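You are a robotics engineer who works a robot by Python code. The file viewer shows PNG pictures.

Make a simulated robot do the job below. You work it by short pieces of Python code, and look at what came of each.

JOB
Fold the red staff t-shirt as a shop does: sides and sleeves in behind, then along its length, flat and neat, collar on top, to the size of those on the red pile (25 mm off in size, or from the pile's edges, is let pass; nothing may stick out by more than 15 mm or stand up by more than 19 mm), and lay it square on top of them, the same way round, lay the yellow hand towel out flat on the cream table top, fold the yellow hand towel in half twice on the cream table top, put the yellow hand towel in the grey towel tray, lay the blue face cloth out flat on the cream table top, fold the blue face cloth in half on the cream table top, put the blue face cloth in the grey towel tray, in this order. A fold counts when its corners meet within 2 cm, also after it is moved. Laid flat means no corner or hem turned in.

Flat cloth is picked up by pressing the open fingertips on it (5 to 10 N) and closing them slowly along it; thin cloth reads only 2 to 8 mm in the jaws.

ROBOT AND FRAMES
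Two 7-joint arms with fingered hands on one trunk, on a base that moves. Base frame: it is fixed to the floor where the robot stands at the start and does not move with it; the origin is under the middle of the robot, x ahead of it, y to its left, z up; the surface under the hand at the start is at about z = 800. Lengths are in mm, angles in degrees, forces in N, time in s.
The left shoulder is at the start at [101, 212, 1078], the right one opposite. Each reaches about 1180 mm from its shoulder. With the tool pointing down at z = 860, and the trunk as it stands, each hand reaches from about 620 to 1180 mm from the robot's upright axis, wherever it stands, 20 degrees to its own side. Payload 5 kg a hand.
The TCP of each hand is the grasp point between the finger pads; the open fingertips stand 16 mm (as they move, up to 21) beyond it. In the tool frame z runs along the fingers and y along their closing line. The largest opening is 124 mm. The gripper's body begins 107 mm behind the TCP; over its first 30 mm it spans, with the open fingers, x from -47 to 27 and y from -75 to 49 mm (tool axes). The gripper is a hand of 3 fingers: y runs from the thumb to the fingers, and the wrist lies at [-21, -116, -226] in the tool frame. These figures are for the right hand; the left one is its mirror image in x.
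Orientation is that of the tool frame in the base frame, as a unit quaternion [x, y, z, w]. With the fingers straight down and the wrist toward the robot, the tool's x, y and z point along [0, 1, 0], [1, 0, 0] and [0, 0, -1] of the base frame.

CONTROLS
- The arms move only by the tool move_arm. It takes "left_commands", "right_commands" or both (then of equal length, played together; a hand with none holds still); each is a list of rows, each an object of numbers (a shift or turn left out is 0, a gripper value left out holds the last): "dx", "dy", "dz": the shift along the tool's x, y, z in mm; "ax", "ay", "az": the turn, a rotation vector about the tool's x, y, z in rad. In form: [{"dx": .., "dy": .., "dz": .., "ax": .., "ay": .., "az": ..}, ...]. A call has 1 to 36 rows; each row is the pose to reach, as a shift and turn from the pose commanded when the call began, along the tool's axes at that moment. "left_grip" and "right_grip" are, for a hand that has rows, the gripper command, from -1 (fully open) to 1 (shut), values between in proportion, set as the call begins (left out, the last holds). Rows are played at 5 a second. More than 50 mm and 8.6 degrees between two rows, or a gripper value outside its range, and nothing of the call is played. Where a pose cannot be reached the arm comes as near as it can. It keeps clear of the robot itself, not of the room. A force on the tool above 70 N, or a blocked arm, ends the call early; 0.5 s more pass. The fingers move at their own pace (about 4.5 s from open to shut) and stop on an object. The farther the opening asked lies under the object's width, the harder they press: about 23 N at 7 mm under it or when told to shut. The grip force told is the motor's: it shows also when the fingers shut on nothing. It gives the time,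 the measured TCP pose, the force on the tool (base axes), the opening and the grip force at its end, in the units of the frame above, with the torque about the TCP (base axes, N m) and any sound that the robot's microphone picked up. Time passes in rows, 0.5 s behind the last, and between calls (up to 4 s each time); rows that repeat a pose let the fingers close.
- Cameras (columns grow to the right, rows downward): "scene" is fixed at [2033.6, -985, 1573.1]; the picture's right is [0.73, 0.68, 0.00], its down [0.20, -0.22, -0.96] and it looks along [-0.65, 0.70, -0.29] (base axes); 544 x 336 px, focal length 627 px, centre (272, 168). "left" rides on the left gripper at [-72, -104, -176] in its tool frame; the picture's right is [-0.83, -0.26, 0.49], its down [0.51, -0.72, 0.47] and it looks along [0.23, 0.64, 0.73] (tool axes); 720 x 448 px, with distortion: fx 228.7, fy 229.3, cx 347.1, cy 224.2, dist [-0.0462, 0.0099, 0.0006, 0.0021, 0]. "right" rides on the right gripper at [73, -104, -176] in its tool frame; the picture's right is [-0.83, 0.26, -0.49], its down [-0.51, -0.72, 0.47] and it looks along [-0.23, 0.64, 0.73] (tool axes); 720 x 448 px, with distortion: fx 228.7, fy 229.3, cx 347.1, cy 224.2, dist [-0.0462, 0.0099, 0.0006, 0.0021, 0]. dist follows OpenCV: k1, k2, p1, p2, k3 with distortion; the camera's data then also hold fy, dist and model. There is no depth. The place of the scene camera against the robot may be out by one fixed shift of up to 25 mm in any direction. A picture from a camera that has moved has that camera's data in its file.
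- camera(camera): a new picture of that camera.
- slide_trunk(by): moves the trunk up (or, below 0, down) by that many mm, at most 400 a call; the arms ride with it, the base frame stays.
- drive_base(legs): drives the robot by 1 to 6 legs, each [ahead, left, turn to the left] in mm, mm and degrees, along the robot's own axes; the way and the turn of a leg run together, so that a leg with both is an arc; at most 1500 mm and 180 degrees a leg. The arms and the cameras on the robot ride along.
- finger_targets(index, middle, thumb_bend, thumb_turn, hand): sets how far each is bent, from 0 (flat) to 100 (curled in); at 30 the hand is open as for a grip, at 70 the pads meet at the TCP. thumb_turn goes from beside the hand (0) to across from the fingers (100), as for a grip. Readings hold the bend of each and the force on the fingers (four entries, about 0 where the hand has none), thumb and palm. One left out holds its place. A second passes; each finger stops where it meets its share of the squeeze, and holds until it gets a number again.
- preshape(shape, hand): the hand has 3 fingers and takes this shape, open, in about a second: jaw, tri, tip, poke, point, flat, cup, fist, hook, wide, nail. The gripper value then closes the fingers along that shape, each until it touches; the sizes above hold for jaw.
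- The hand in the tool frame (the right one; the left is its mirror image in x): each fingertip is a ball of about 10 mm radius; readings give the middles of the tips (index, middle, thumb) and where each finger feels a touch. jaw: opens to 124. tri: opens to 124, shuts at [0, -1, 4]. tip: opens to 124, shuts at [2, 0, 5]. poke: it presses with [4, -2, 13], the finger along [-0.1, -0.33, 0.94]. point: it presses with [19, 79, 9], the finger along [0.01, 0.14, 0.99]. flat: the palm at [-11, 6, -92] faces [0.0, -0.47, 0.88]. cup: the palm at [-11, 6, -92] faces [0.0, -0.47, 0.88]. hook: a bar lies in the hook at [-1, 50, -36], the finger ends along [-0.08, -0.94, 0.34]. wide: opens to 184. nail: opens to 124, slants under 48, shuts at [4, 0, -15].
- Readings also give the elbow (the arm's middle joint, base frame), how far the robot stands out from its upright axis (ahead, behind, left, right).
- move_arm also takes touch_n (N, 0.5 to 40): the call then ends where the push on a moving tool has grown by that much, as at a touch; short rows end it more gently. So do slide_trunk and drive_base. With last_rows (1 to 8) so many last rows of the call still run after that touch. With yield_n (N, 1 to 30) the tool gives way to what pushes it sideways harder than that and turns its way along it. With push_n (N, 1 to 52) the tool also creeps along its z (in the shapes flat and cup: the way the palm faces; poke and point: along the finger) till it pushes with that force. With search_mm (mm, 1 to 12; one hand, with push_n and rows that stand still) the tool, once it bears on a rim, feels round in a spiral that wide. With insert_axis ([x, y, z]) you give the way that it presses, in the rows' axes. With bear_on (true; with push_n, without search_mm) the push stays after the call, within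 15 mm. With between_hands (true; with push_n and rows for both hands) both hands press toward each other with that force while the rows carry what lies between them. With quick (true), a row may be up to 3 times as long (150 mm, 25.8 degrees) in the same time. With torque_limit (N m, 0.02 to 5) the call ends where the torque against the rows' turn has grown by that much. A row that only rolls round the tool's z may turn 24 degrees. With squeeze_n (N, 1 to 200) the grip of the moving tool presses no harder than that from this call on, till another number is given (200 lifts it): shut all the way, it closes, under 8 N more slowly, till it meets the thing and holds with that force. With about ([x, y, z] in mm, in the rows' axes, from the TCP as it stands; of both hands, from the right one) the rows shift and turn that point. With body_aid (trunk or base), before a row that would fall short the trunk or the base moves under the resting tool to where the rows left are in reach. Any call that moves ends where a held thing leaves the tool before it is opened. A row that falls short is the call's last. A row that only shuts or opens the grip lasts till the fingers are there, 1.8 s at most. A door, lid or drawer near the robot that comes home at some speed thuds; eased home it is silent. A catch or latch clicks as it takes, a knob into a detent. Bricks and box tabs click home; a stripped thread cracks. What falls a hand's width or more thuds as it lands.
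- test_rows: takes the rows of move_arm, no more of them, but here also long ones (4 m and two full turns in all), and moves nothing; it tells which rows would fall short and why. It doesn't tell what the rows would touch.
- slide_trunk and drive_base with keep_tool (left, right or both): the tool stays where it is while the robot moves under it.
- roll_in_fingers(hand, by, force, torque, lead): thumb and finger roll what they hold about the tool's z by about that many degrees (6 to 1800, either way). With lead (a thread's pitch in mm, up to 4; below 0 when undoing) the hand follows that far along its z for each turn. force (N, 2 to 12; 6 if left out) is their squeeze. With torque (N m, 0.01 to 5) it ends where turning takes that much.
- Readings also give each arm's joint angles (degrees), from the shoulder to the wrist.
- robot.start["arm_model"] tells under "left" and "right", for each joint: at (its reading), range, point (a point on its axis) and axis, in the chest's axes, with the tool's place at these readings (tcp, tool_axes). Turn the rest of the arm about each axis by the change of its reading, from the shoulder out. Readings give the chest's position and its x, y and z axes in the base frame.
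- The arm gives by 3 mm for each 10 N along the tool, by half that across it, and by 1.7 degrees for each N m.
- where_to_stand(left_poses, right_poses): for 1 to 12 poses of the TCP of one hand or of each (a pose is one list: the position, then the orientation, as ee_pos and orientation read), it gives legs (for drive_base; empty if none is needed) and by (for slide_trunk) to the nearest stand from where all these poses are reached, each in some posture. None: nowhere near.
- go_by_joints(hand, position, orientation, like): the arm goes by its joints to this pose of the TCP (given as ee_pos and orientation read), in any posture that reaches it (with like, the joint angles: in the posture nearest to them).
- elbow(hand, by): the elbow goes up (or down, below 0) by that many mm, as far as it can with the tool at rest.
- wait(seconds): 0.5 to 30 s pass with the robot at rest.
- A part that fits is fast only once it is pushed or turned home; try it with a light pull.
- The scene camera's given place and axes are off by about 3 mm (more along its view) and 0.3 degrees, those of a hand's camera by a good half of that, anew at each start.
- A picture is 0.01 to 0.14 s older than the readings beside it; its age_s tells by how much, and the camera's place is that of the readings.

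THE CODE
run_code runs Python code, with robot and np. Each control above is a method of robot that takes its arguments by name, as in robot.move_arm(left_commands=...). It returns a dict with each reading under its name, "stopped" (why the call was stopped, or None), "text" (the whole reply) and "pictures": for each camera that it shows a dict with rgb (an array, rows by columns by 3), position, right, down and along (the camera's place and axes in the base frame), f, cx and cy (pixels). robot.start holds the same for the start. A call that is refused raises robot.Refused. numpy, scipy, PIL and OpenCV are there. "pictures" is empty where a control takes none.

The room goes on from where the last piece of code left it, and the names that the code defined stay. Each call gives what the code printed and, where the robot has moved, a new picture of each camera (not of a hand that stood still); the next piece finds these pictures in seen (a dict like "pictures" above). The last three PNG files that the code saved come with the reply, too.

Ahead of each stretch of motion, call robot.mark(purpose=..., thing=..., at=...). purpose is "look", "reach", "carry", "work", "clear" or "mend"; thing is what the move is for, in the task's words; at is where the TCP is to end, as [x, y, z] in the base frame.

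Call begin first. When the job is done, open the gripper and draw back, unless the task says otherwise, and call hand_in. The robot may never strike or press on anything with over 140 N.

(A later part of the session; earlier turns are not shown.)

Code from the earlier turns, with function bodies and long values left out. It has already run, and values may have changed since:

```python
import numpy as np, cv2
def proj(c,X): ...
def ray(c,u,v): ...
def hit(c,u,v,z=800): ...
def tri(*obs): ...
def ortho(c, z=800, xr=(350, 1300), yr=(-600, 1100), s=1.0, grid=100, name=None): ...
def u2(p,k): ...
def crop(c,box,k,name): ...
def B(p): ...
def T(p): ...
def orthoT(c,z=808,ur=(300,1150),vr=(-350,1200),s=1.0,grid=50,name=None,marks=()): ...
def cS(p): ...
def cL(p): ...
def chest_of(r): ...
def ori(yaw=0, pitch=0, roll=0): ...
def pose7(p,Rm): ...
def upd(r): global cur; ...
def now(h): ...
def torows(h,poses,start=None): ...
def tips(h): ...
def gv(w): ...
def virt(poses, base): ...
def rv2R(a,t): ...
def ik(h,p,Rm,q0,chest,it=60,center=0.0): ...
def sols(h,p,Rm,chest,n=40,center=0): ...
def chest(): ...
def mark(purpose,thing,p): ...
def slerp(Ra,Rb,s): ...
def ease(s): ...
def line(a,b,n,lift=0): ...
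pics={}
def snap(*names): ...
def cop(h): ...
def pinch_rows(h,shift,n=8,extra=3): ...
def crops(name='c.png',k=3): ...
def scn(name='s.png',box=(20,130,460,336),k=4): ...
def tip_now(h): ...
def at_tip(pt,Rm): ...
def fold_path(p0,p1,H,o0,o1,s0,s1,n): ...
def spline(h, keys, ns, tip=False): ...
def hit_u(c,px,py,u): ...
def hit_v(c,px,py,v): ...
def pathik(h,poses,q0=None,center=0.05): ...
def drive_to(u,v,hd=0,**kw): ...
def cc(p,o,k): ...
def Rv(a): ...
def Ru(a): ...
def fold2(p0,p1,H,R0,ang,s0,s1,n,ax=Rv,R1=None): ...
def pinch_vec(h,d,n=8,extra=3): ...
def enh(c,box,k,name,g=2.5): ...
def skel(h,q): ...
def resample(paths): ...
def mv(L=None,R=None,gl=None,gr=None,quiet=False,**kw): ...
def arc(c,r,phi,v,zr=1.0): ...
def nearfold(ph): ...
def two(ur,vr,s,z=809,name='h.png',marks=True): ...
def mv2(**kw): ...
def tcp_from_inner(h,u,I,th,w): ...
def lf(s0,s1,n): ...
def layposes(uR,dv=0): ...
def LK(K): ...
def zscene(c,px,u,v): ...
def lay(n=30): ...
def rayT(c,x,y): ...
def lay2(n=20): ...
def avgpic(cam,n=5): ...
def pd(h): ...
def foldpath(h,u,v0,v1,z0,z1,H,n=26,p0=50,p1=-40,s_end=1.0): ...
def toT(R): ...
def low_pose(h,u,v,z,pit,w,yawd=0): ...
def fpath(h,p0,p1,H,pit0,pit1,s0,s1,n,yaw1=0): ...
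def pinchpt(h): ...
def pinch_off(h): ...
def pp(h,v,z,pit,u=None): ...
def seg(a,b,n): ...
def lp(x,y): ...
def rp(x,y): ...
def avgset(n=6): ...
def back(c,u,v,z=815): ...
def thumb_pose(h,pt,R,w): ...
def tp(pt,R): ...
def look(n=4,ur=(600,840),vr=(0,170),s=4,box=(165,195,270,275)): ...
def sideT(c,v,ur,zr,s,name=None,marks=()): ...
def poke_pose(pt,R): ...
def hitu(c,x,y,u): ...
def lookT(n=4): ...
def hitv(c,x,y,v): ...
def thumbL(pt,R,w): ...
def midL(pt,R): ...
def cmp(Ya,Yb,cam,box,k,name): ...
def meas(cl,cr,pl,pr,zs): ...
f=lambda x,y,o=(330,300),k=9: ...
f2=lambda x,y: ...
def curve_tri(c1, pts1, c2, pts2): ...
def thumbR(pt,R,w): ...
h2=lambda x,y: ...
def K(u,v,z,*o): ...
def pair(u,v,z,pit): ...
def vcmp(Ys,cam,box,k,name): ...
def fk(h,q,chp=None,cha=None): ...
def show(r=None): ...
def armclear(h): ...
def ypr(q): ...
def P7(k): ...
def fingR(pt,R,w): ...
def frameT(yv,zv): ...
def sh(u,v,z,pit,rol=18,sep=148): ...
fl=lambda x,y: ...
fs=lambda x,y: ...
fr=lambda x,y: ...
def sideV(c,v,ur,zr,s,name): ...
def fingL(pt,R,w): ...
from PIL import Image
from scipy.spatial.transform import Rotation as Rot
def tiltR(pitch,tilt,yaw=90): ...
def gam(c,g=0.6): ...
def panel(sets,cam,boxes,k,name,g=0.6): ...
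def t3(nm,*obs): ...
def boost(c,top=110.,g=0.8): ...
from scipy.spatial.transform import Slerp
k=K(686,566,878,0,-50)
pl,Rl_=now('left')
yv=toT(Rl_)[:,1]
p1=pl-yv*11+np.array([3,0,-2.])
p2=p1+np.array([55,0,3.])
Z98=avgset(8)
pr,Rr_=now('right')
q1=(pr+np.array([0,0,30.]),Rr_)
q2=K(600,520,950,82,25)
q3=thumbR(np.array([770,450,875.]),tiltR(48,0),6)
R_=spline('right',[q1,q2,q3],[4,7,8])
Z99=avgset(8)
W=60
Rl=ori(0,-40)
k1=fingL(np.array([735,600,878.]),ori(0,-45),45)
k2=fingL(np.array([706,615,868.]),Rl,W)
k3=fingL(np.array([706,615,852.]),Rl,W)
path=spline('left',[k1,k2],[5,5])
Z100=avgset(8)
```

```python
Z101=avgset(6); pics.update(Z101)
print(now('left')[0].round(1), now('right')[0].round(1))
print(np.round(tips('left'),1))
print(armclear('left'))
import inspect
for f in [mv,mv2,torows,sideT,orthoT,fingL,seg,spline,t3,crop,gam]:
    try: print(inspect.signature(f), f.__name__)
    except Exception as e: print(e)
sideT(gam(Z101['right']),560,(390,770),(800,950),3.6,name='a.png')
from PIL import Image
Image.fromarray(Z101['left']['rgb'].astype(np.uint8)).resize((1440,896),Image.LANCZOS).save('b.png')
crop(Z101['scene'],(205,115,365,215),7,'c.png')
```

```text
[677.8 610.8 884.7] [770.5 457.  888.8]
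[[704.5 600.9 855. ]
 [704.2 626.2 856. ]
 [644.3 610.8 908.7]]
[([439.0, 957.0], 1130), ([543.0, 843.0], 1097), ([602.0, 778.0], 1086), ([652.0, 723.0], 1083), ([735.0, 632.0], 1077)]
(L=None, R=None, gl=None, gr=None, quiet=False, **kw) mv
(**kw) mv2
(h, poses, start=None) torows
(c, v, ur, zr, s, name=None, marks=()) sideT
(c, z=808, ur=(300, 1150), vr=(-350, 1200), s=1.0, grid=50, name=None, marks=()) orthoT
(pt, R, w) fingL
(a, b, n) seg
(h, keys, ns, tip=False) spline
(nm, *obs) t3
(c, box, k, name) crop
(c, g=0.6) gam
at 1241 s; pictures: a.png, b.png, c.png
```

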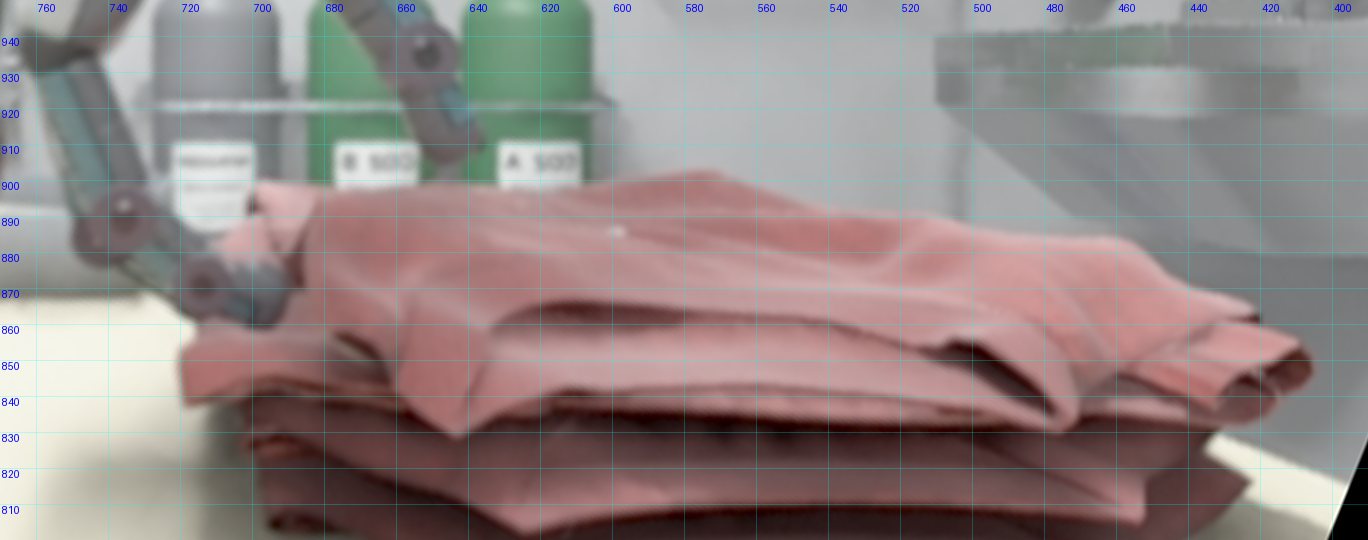

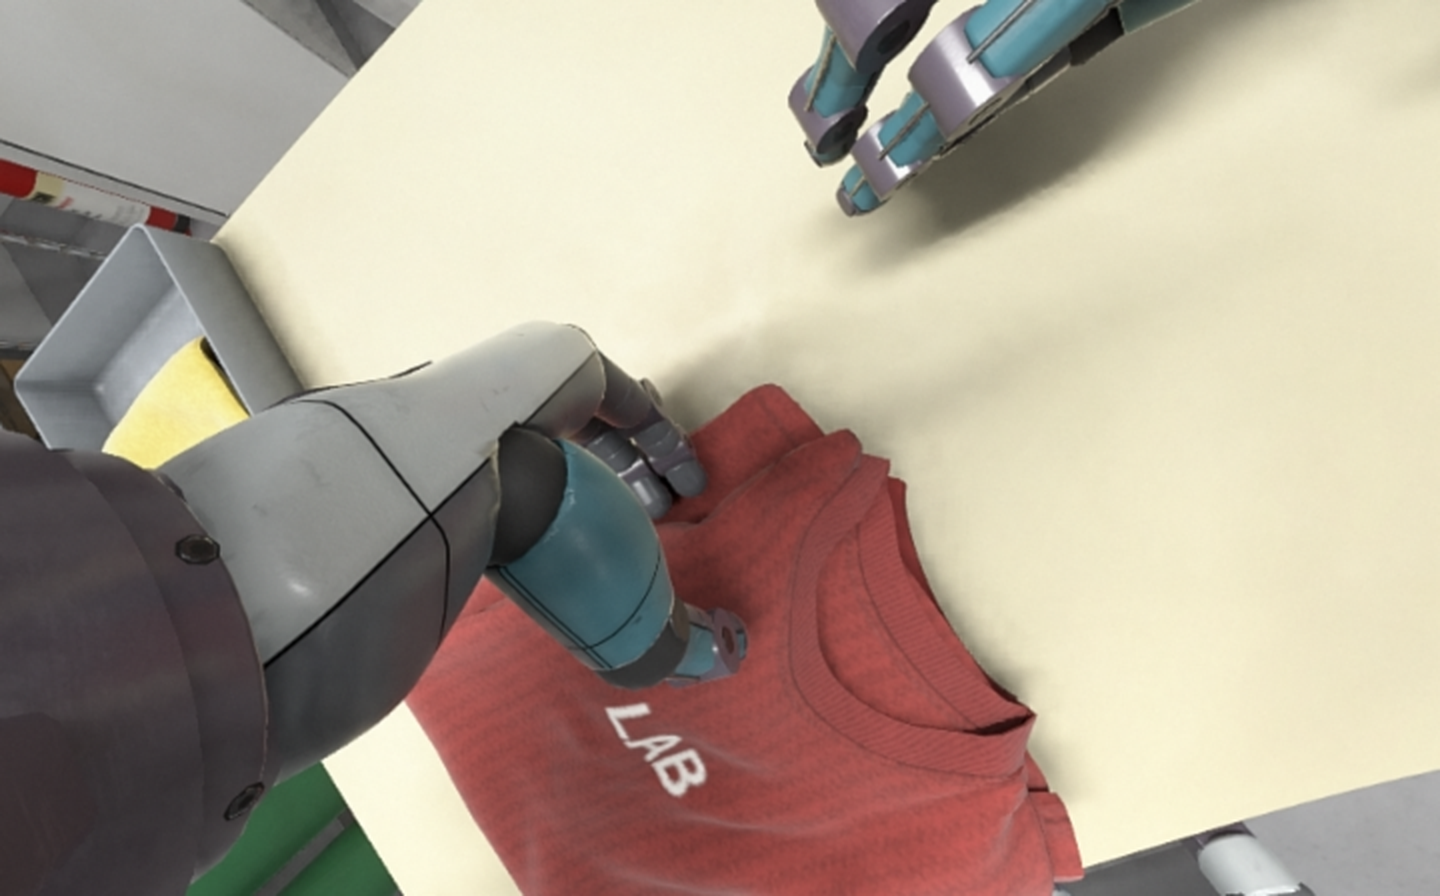

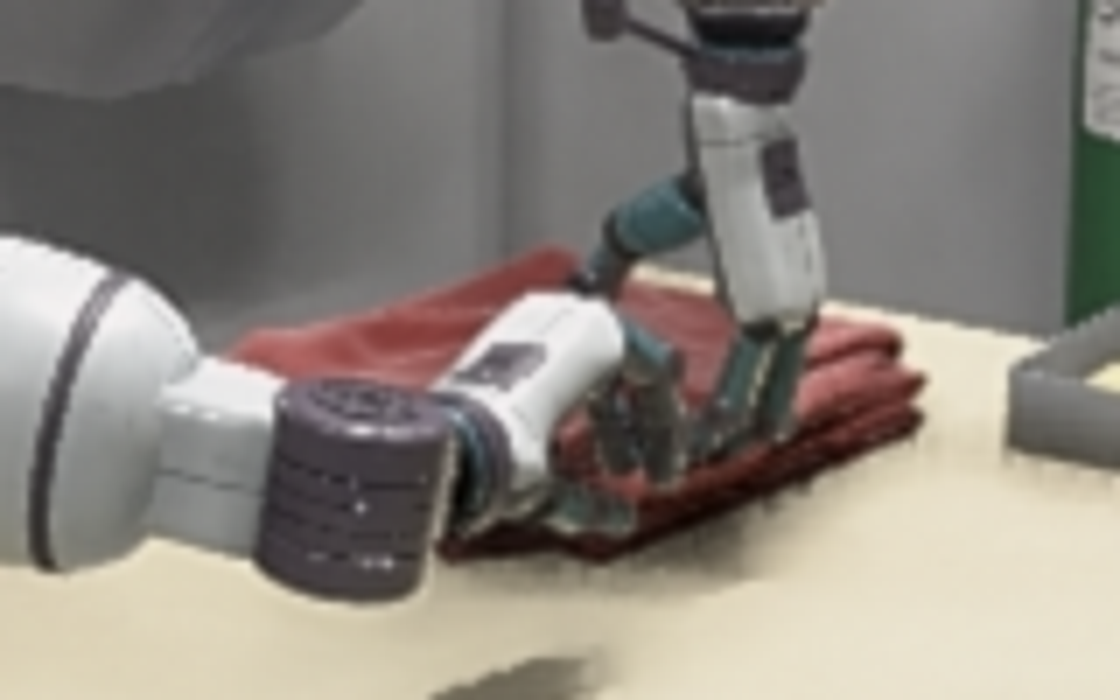

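```python
p,R=now('left')
R=ori(0,-40)
tgt=p+np.array([-16,0,-0.5])
mark('mend','red staff t-shirt',p+np.array([-30,0,0]))
L=seg((p,R),tgt,5)
print(robot.test_rows(left_commands=torows('left',L))['text'][:60])
mv(L=L,touch_n=4)
Z102=avgset(6); pics.update(Z102)
print(np.round(tips('left'),1))
sideT(gam(Z102['right']),560,(390,770),(800,950),3.6,name='a.png')
crop(Z102['left'],(220,130,560,448),4,'b.png')
```

```text
every row is in reach
left fingertips at the last pose, as n
t 1242.3 stopped: None
  left [662.  611.  884.5] F [0.8, 0.9, -0.1] w 60.0 g 0.2 q [83, 37, -82, 92, 74, -86, 54] elb [ 431.  966. 1188.]
  right [770.4 456.9 888.6] F [0.1, -0.3, 0.9] w 6.5 g 0.1 q [61, 29, -54, 60, 140, -67, -98] elb [ 382.   75. 1052.]
[[688.9 601.1 855.1]
 [689.9 625.8 855.9]
 [628.3 611.2 908.2]]
at 1243 s; pictures: scene, left, a.png, b.png
```

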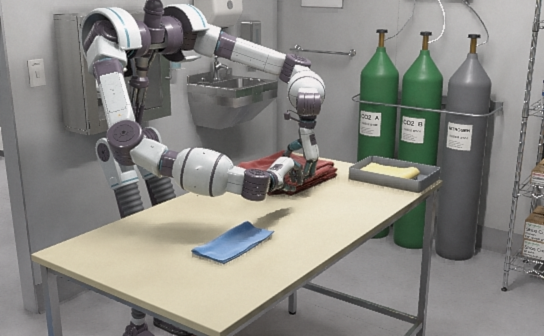

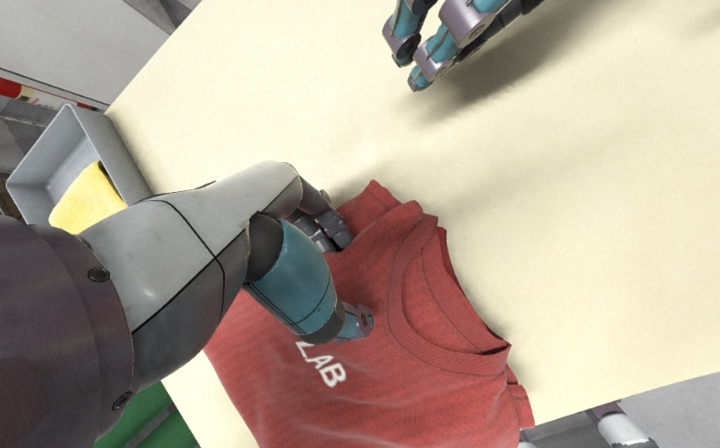

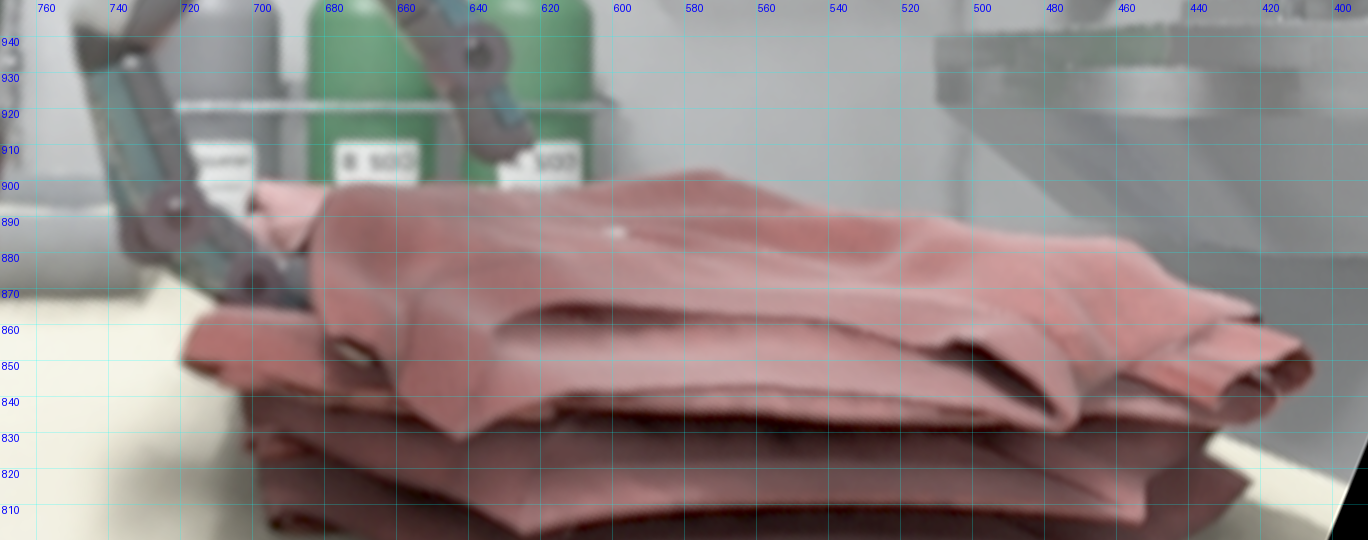

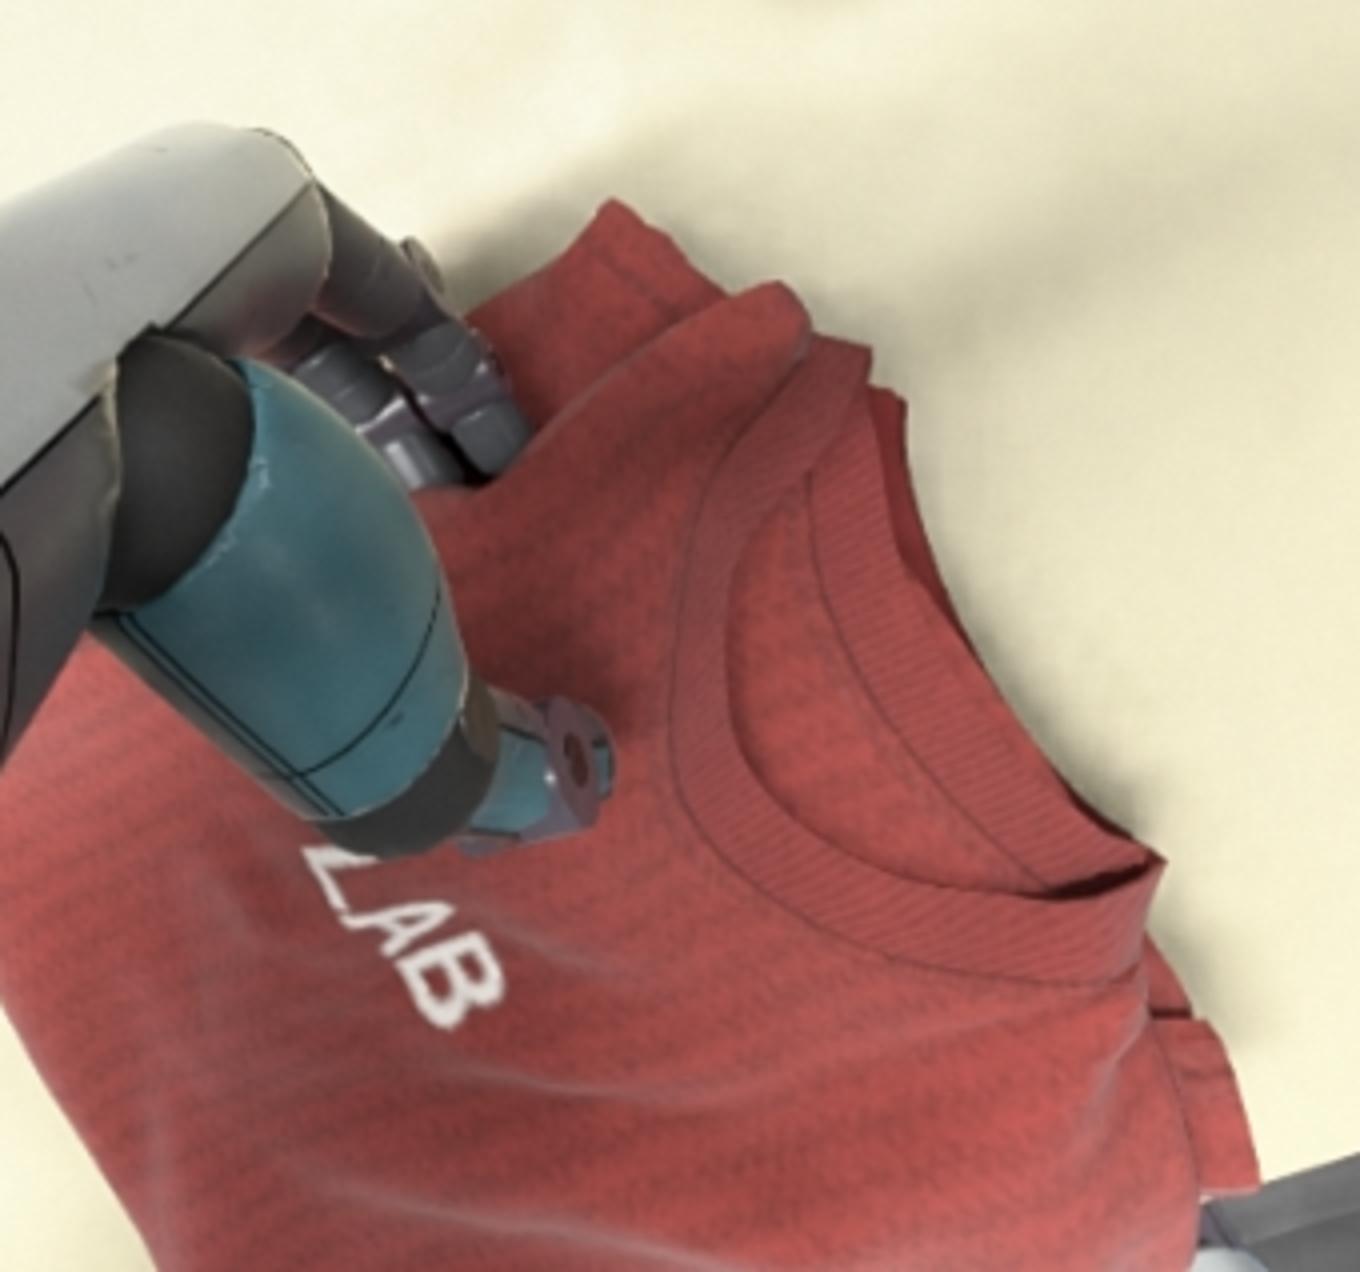

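```python
p,_=now('left')
tgt=p+np.array([-16,0,-0.5])
L=seg((p,R),tgt,5)
mv(L=L,touch_n=4)
Z103=avgset(6); pics.update(Z103)
print(np.round(tips('left'),1))
sideT(gam(Z103['right']),560,(390,770),(800,950),3.6,name='a.png')
crop(Z103['left'],(220,130,560,448),4,'b.png')
```

```text
t 1244.5 stopped: None
  left [646.7 611.3 884.2] F [1.5, 0.6, 0.7] w 60.2 g 0.0 q [82, 38, -82, 94, 74, -86, 55] elb [ 425.  974. 1186.]
  right [770.4 456.9 888.8] F [0.1, -0.3, 0.9] w 6.5 g 0.1 q [61, 29, -54, 60, 140, -67, -98] elb [ 382.   75. 1052.]
[[674.1 601.9 854.4]
 [674.2 627.1 854.9]
 [613.1 611.6 908. ]]
at 1245 s; pictures: scene, left, a.png, b.png
```

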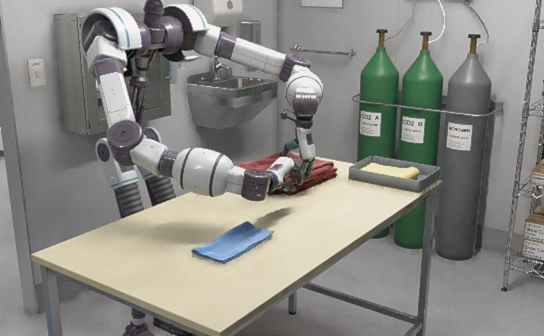

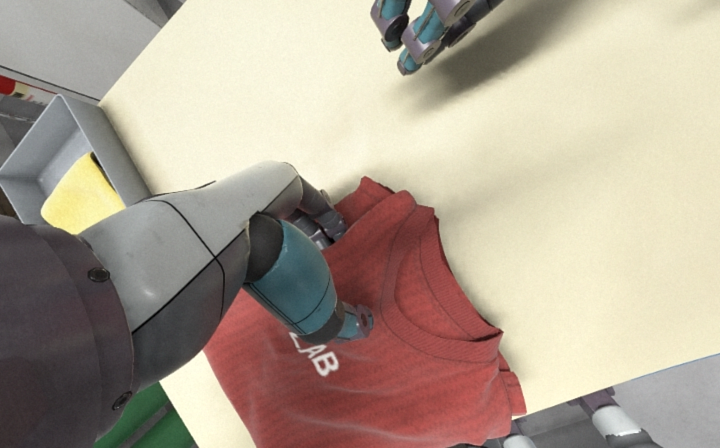

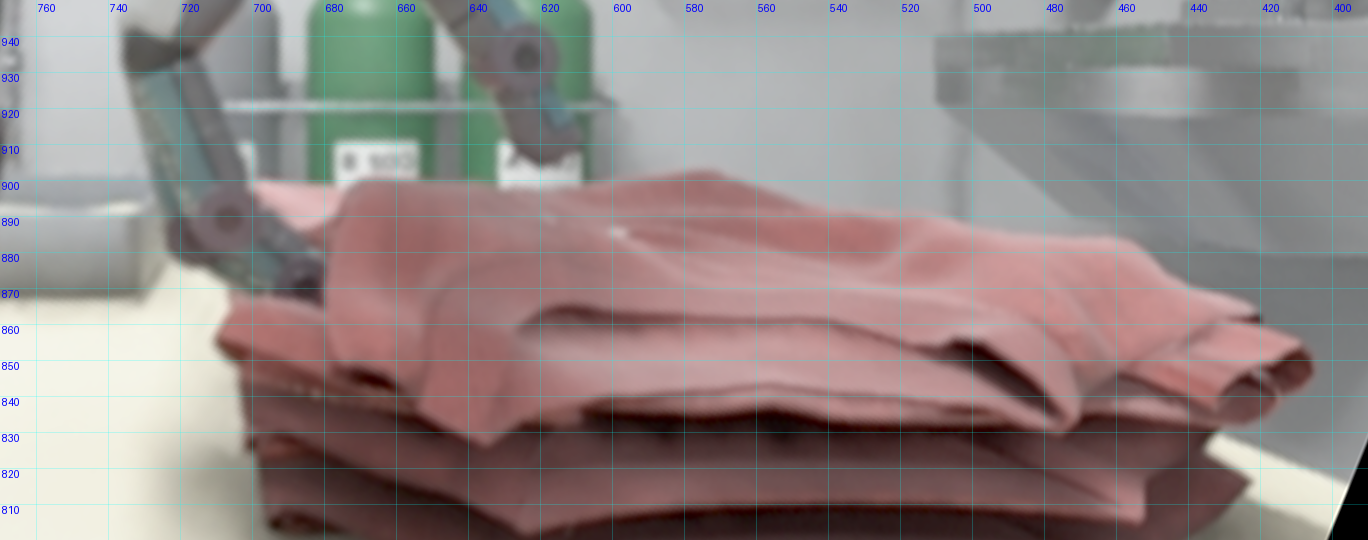

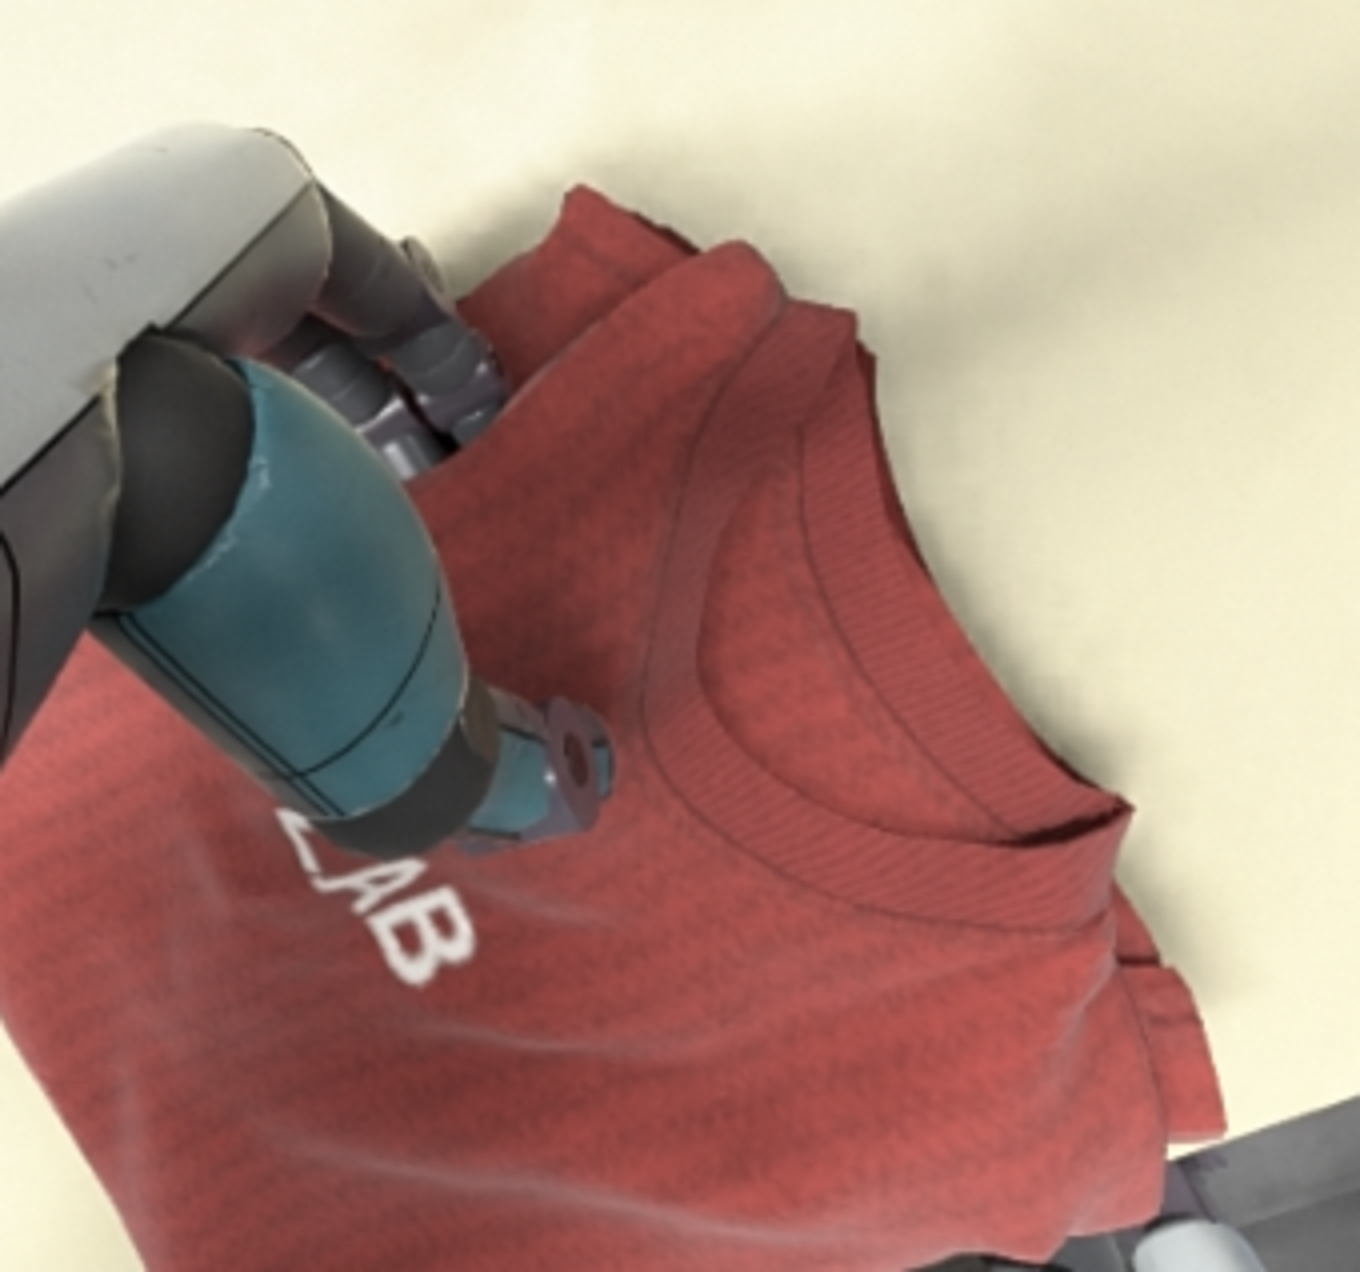

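```python
R40=ori(0,-40); R50=ori(0,-50)
t=np.array(tips('left')); f0=t[:2].mean(0); print(f0, fingL(f0,R40,60)[0], now('left')[0])
sl=Slerp([0,1],Rot.from_matrix([R40,R50]))
L=[]
path=[(0,4),(0,8),(1,12),(3,14),(5,15),(7,15)]
for i,(du,dz) in enumerate(path):
    w=max(60-5*(i+1),36)
    L.append(fingL(f0+np.array([du,0,dz]),sl((i+1)/6).as_matrix(),w))
print(robot.test_rows(left_commands=torows('left',L))['text'][:200])
print([l[0].round(1) for l in L])
print(robot.start['arm_model']['left'].keys() if isinstance(robot.start['arm_model']['left'],dict) else 0)
am=robot.start['arm_model']['left']
try:
    print([j['range'] for j in am['joints']])
except Exception as e: print(e)
```

```text
[674.15404365 614.54053119 854.62046751] [646.36783312 611.04053119 884.20182151] [646.71140432 611.26558019 884.2       ]
every row is in reach
left fingertips at the last pose, as now bent (base frame): [[606.0, 684.0, 860.0], [604.0, 708.0, 859.0], [555.0, 686.0, 922.0]]
[array([649.1, 611. , 887.3]), array([651.8, 611. , 890.3]), array([655.4, 611. , 893.2]), array([659.9, 611. , 894. ]), array([663.9, 611. , 894. ]), array([666.6, 611. , 894.4])]
dict_keys(['at', 'range', 'point', 'axis', 'slides', 'tcp', 'tool_axes'])
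'joints'
at 1245 s; pictures: scene
```

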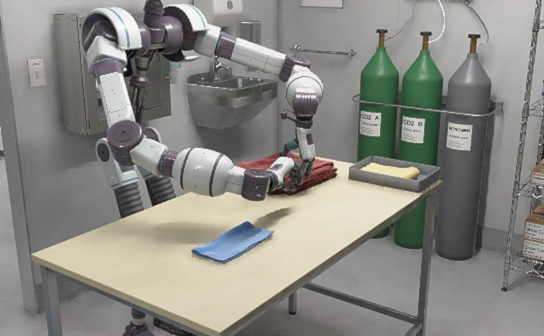

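```python
mark('mend','red staff t-shirt',L[-1][0])
mv(L=L,gl=gv(36),touch_n=5)
Z104=avgset(6); pics.update(Z104)
print(np.round(tips('left'),1)); print(armclear('left'))
sideT(gam(Z104['right']),560,(390,770),(800,950),3.6,name='a.png')
crop(Z104['left'],(220,130,560,448),4,'b.png')
```

```text
t 1246.4 stopped: None
  left [666.  611.4 893.8] F [-0.3, 0.7, -1.0] w 34.4 g 0.0 q [84, 33, -82, 82, 82, -93, 48] elb [ 450.  936. 1186.]
  right [770.7 456.9 888.9] F [0.1, -0.4, 1.0] w 6.5 g 0.0 q [61, 29, -54, 60, 140, -67, -98] elb [ 382.   75. 1052.]
[[680.2 603.4 869.3]
 [679.5 627.  869.4]
 [644.2 611.  914.1]]
[([450.0, 936.0], 1126), ([561.0, 830.0], 1093), ([625.0, 769.0], 1082), ([678.0, 717.0], 1079), ([767.0, 632.0], 1072)]
at 1246 s; pictures: scene, left, a.png, b.png
```

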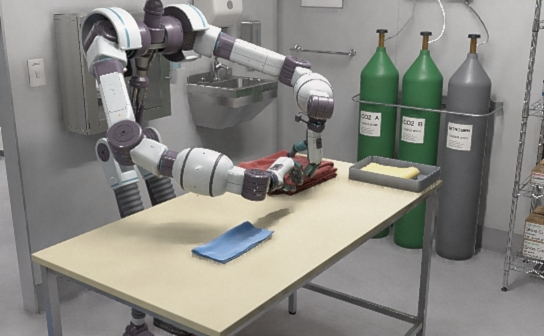

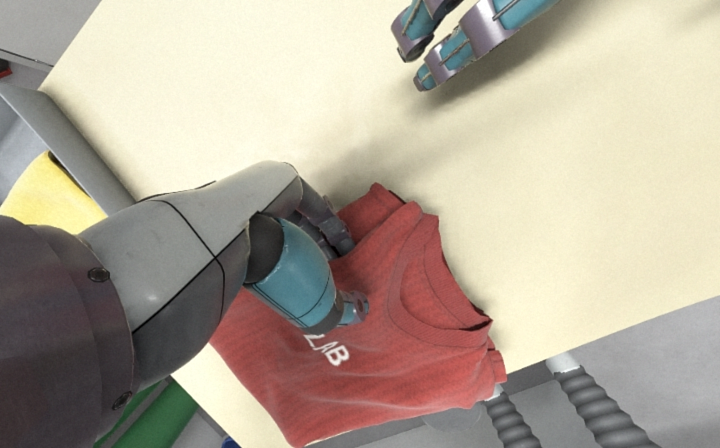

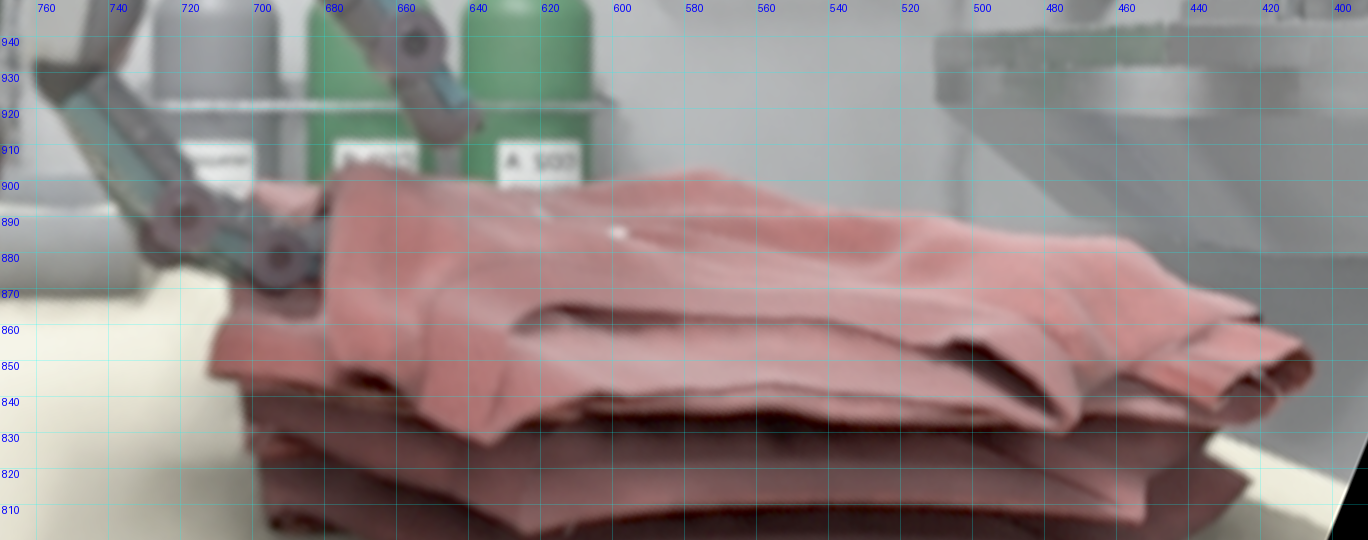

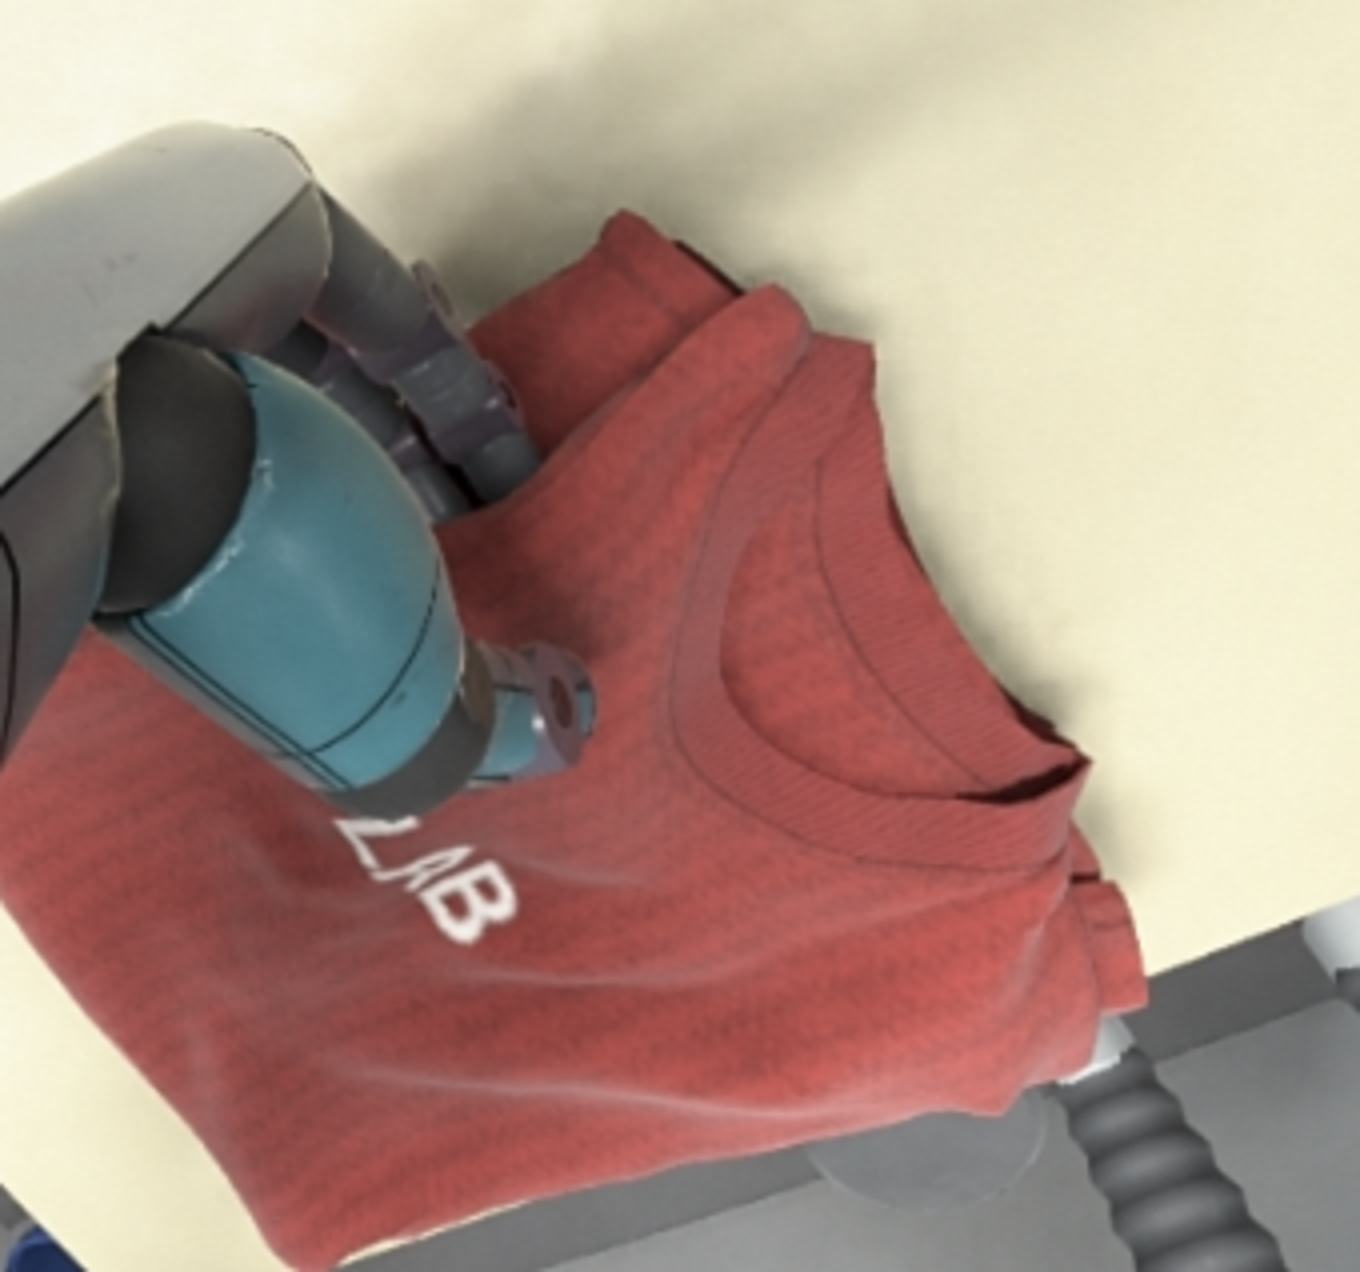

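```python
t=np.array(tips('left')); f0=t[:2].mean(0)
L=[]
for i,(du,dz,w) in enumerate([(5,0.5,34),(9,1,29),(11,1,24),(11,1,18),(11,1,13),(11,1,8),(11,1,5),(11,1,5),(11,1,5),(11,1,5)]):
    L.append(fingL(f0+np.array([du,0,dz]),R50,w))
assert robot.test_rows(left_commands=torows('left',L))['text'].startswith('every')
mv(L=L,gl=1)
Z105=avgset(6); pics.update(Z105)
print(np.round(tips('left'),1), pd('left'))
sideT(gam(Z105['right']),560,(390,770),(800,950),3.6,name='a.png')
crop(Z105['left'],(220,130,560,448),4,'b.png')
```

```text
t 1248.7 stopped: None
  left [686.6 611.5 883. ] F [-0.3, 0.9, -1.0] w 0.0 g 13.7 q [84, 31, -82, 78, 82, -92, 46] elb [ 457.  924. 1186.]
  right [770.5 456.8 888.9] F [0.0, -0.4, 0.9] w 6.5 g 0.0 q [61, 29, -54, 61, 140, -67, -98] elb [ 382.   75. 1051.]
[[684.4 602.9 875.4]
 [686.4 627.6 876. ]
 [674.9 611.3 890.6]] [19.8 24.7]
at 1249 s; pictures: scene, left, a.png, b.png
```

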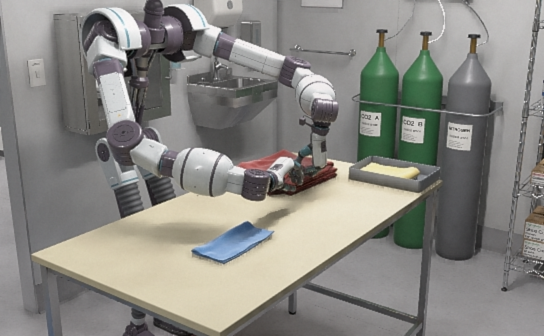

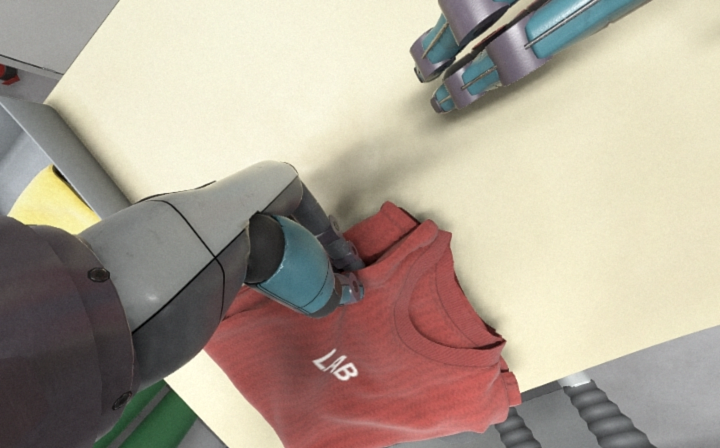

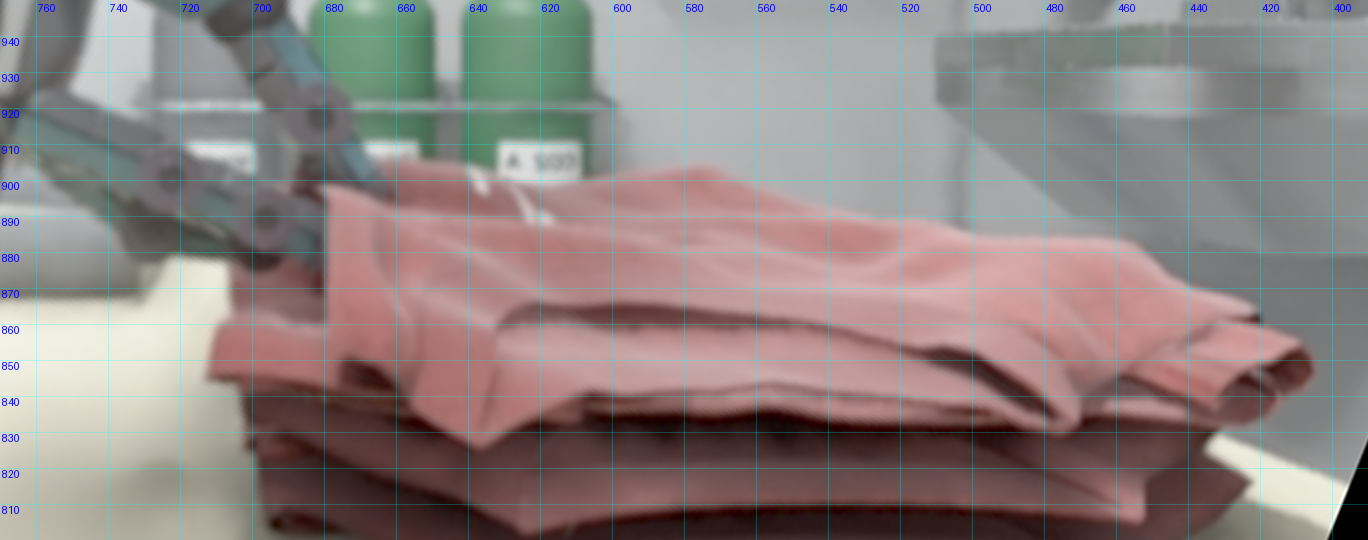

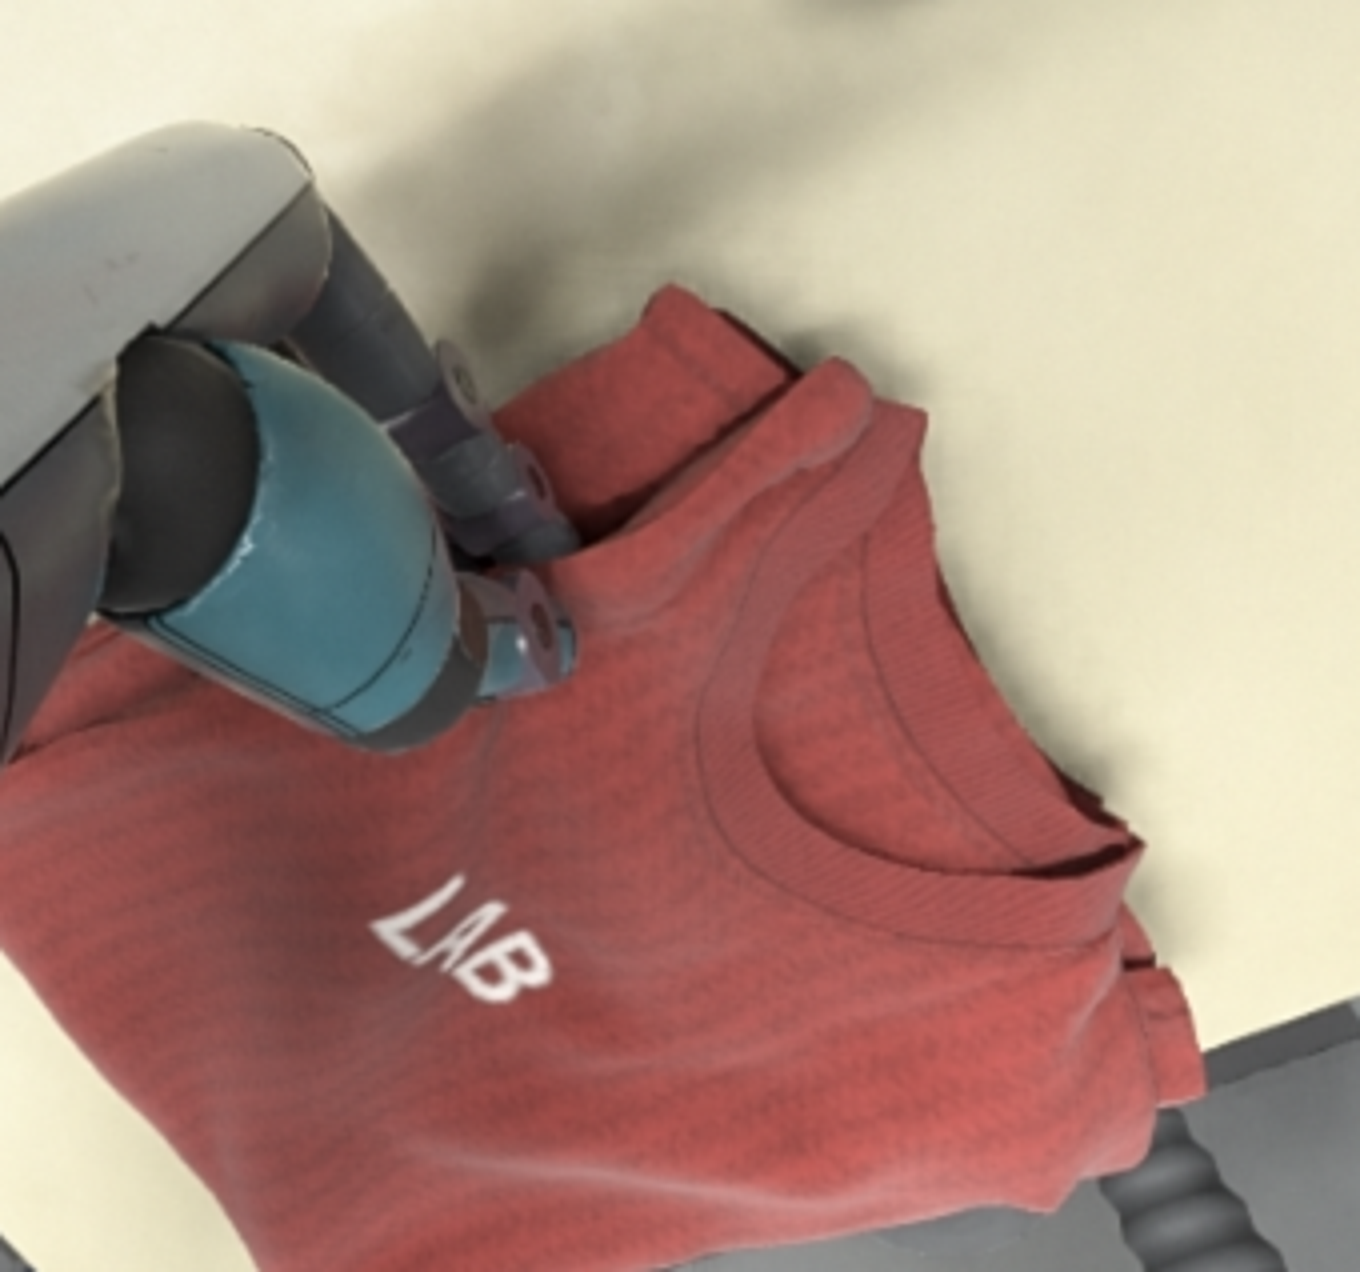

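```python
p,_=now('left')
L=seg((p,R50),p+np.array([15,-1,-8]),5)
mv(L=L,touch_n=6)
Z106=avgset(6); pics.update(Z106)
print(np.round(tips('left'),1), pd('left'))
sideT(gam(Z106['right']),560,(390,770),(800,950),3.6,name='a.png')
crop(Z106['left'],(190,130,560,448),4,'b.png')
crop(Z106['scene'],(205,115,365,215),7,'c.png')
```

```text
t 1250.6 stopped: None
  left [701.6 610.3 874.5] F [-0.4, 0.8, -0.9] w 0.0 g 14.0 q [84, 29, -82, 74, 82, -91, 44] elb [ 464.  910. 1183.]
  right [770.5 456.9 888.9] F [0.2, -0.3, 1.1] w 6.5 g 0.0 q [61, 29, -54, 61, 140, -67, -98] elb [ 382.   75. 1051.]
[[699.4 601.7 866.9]
 [700.3 626.5 868.6]
 [690.  610.1 882.1]] [19.8 23.6]
at 1252 s; pictures: scene, left, a.png, b.png, c.png
```

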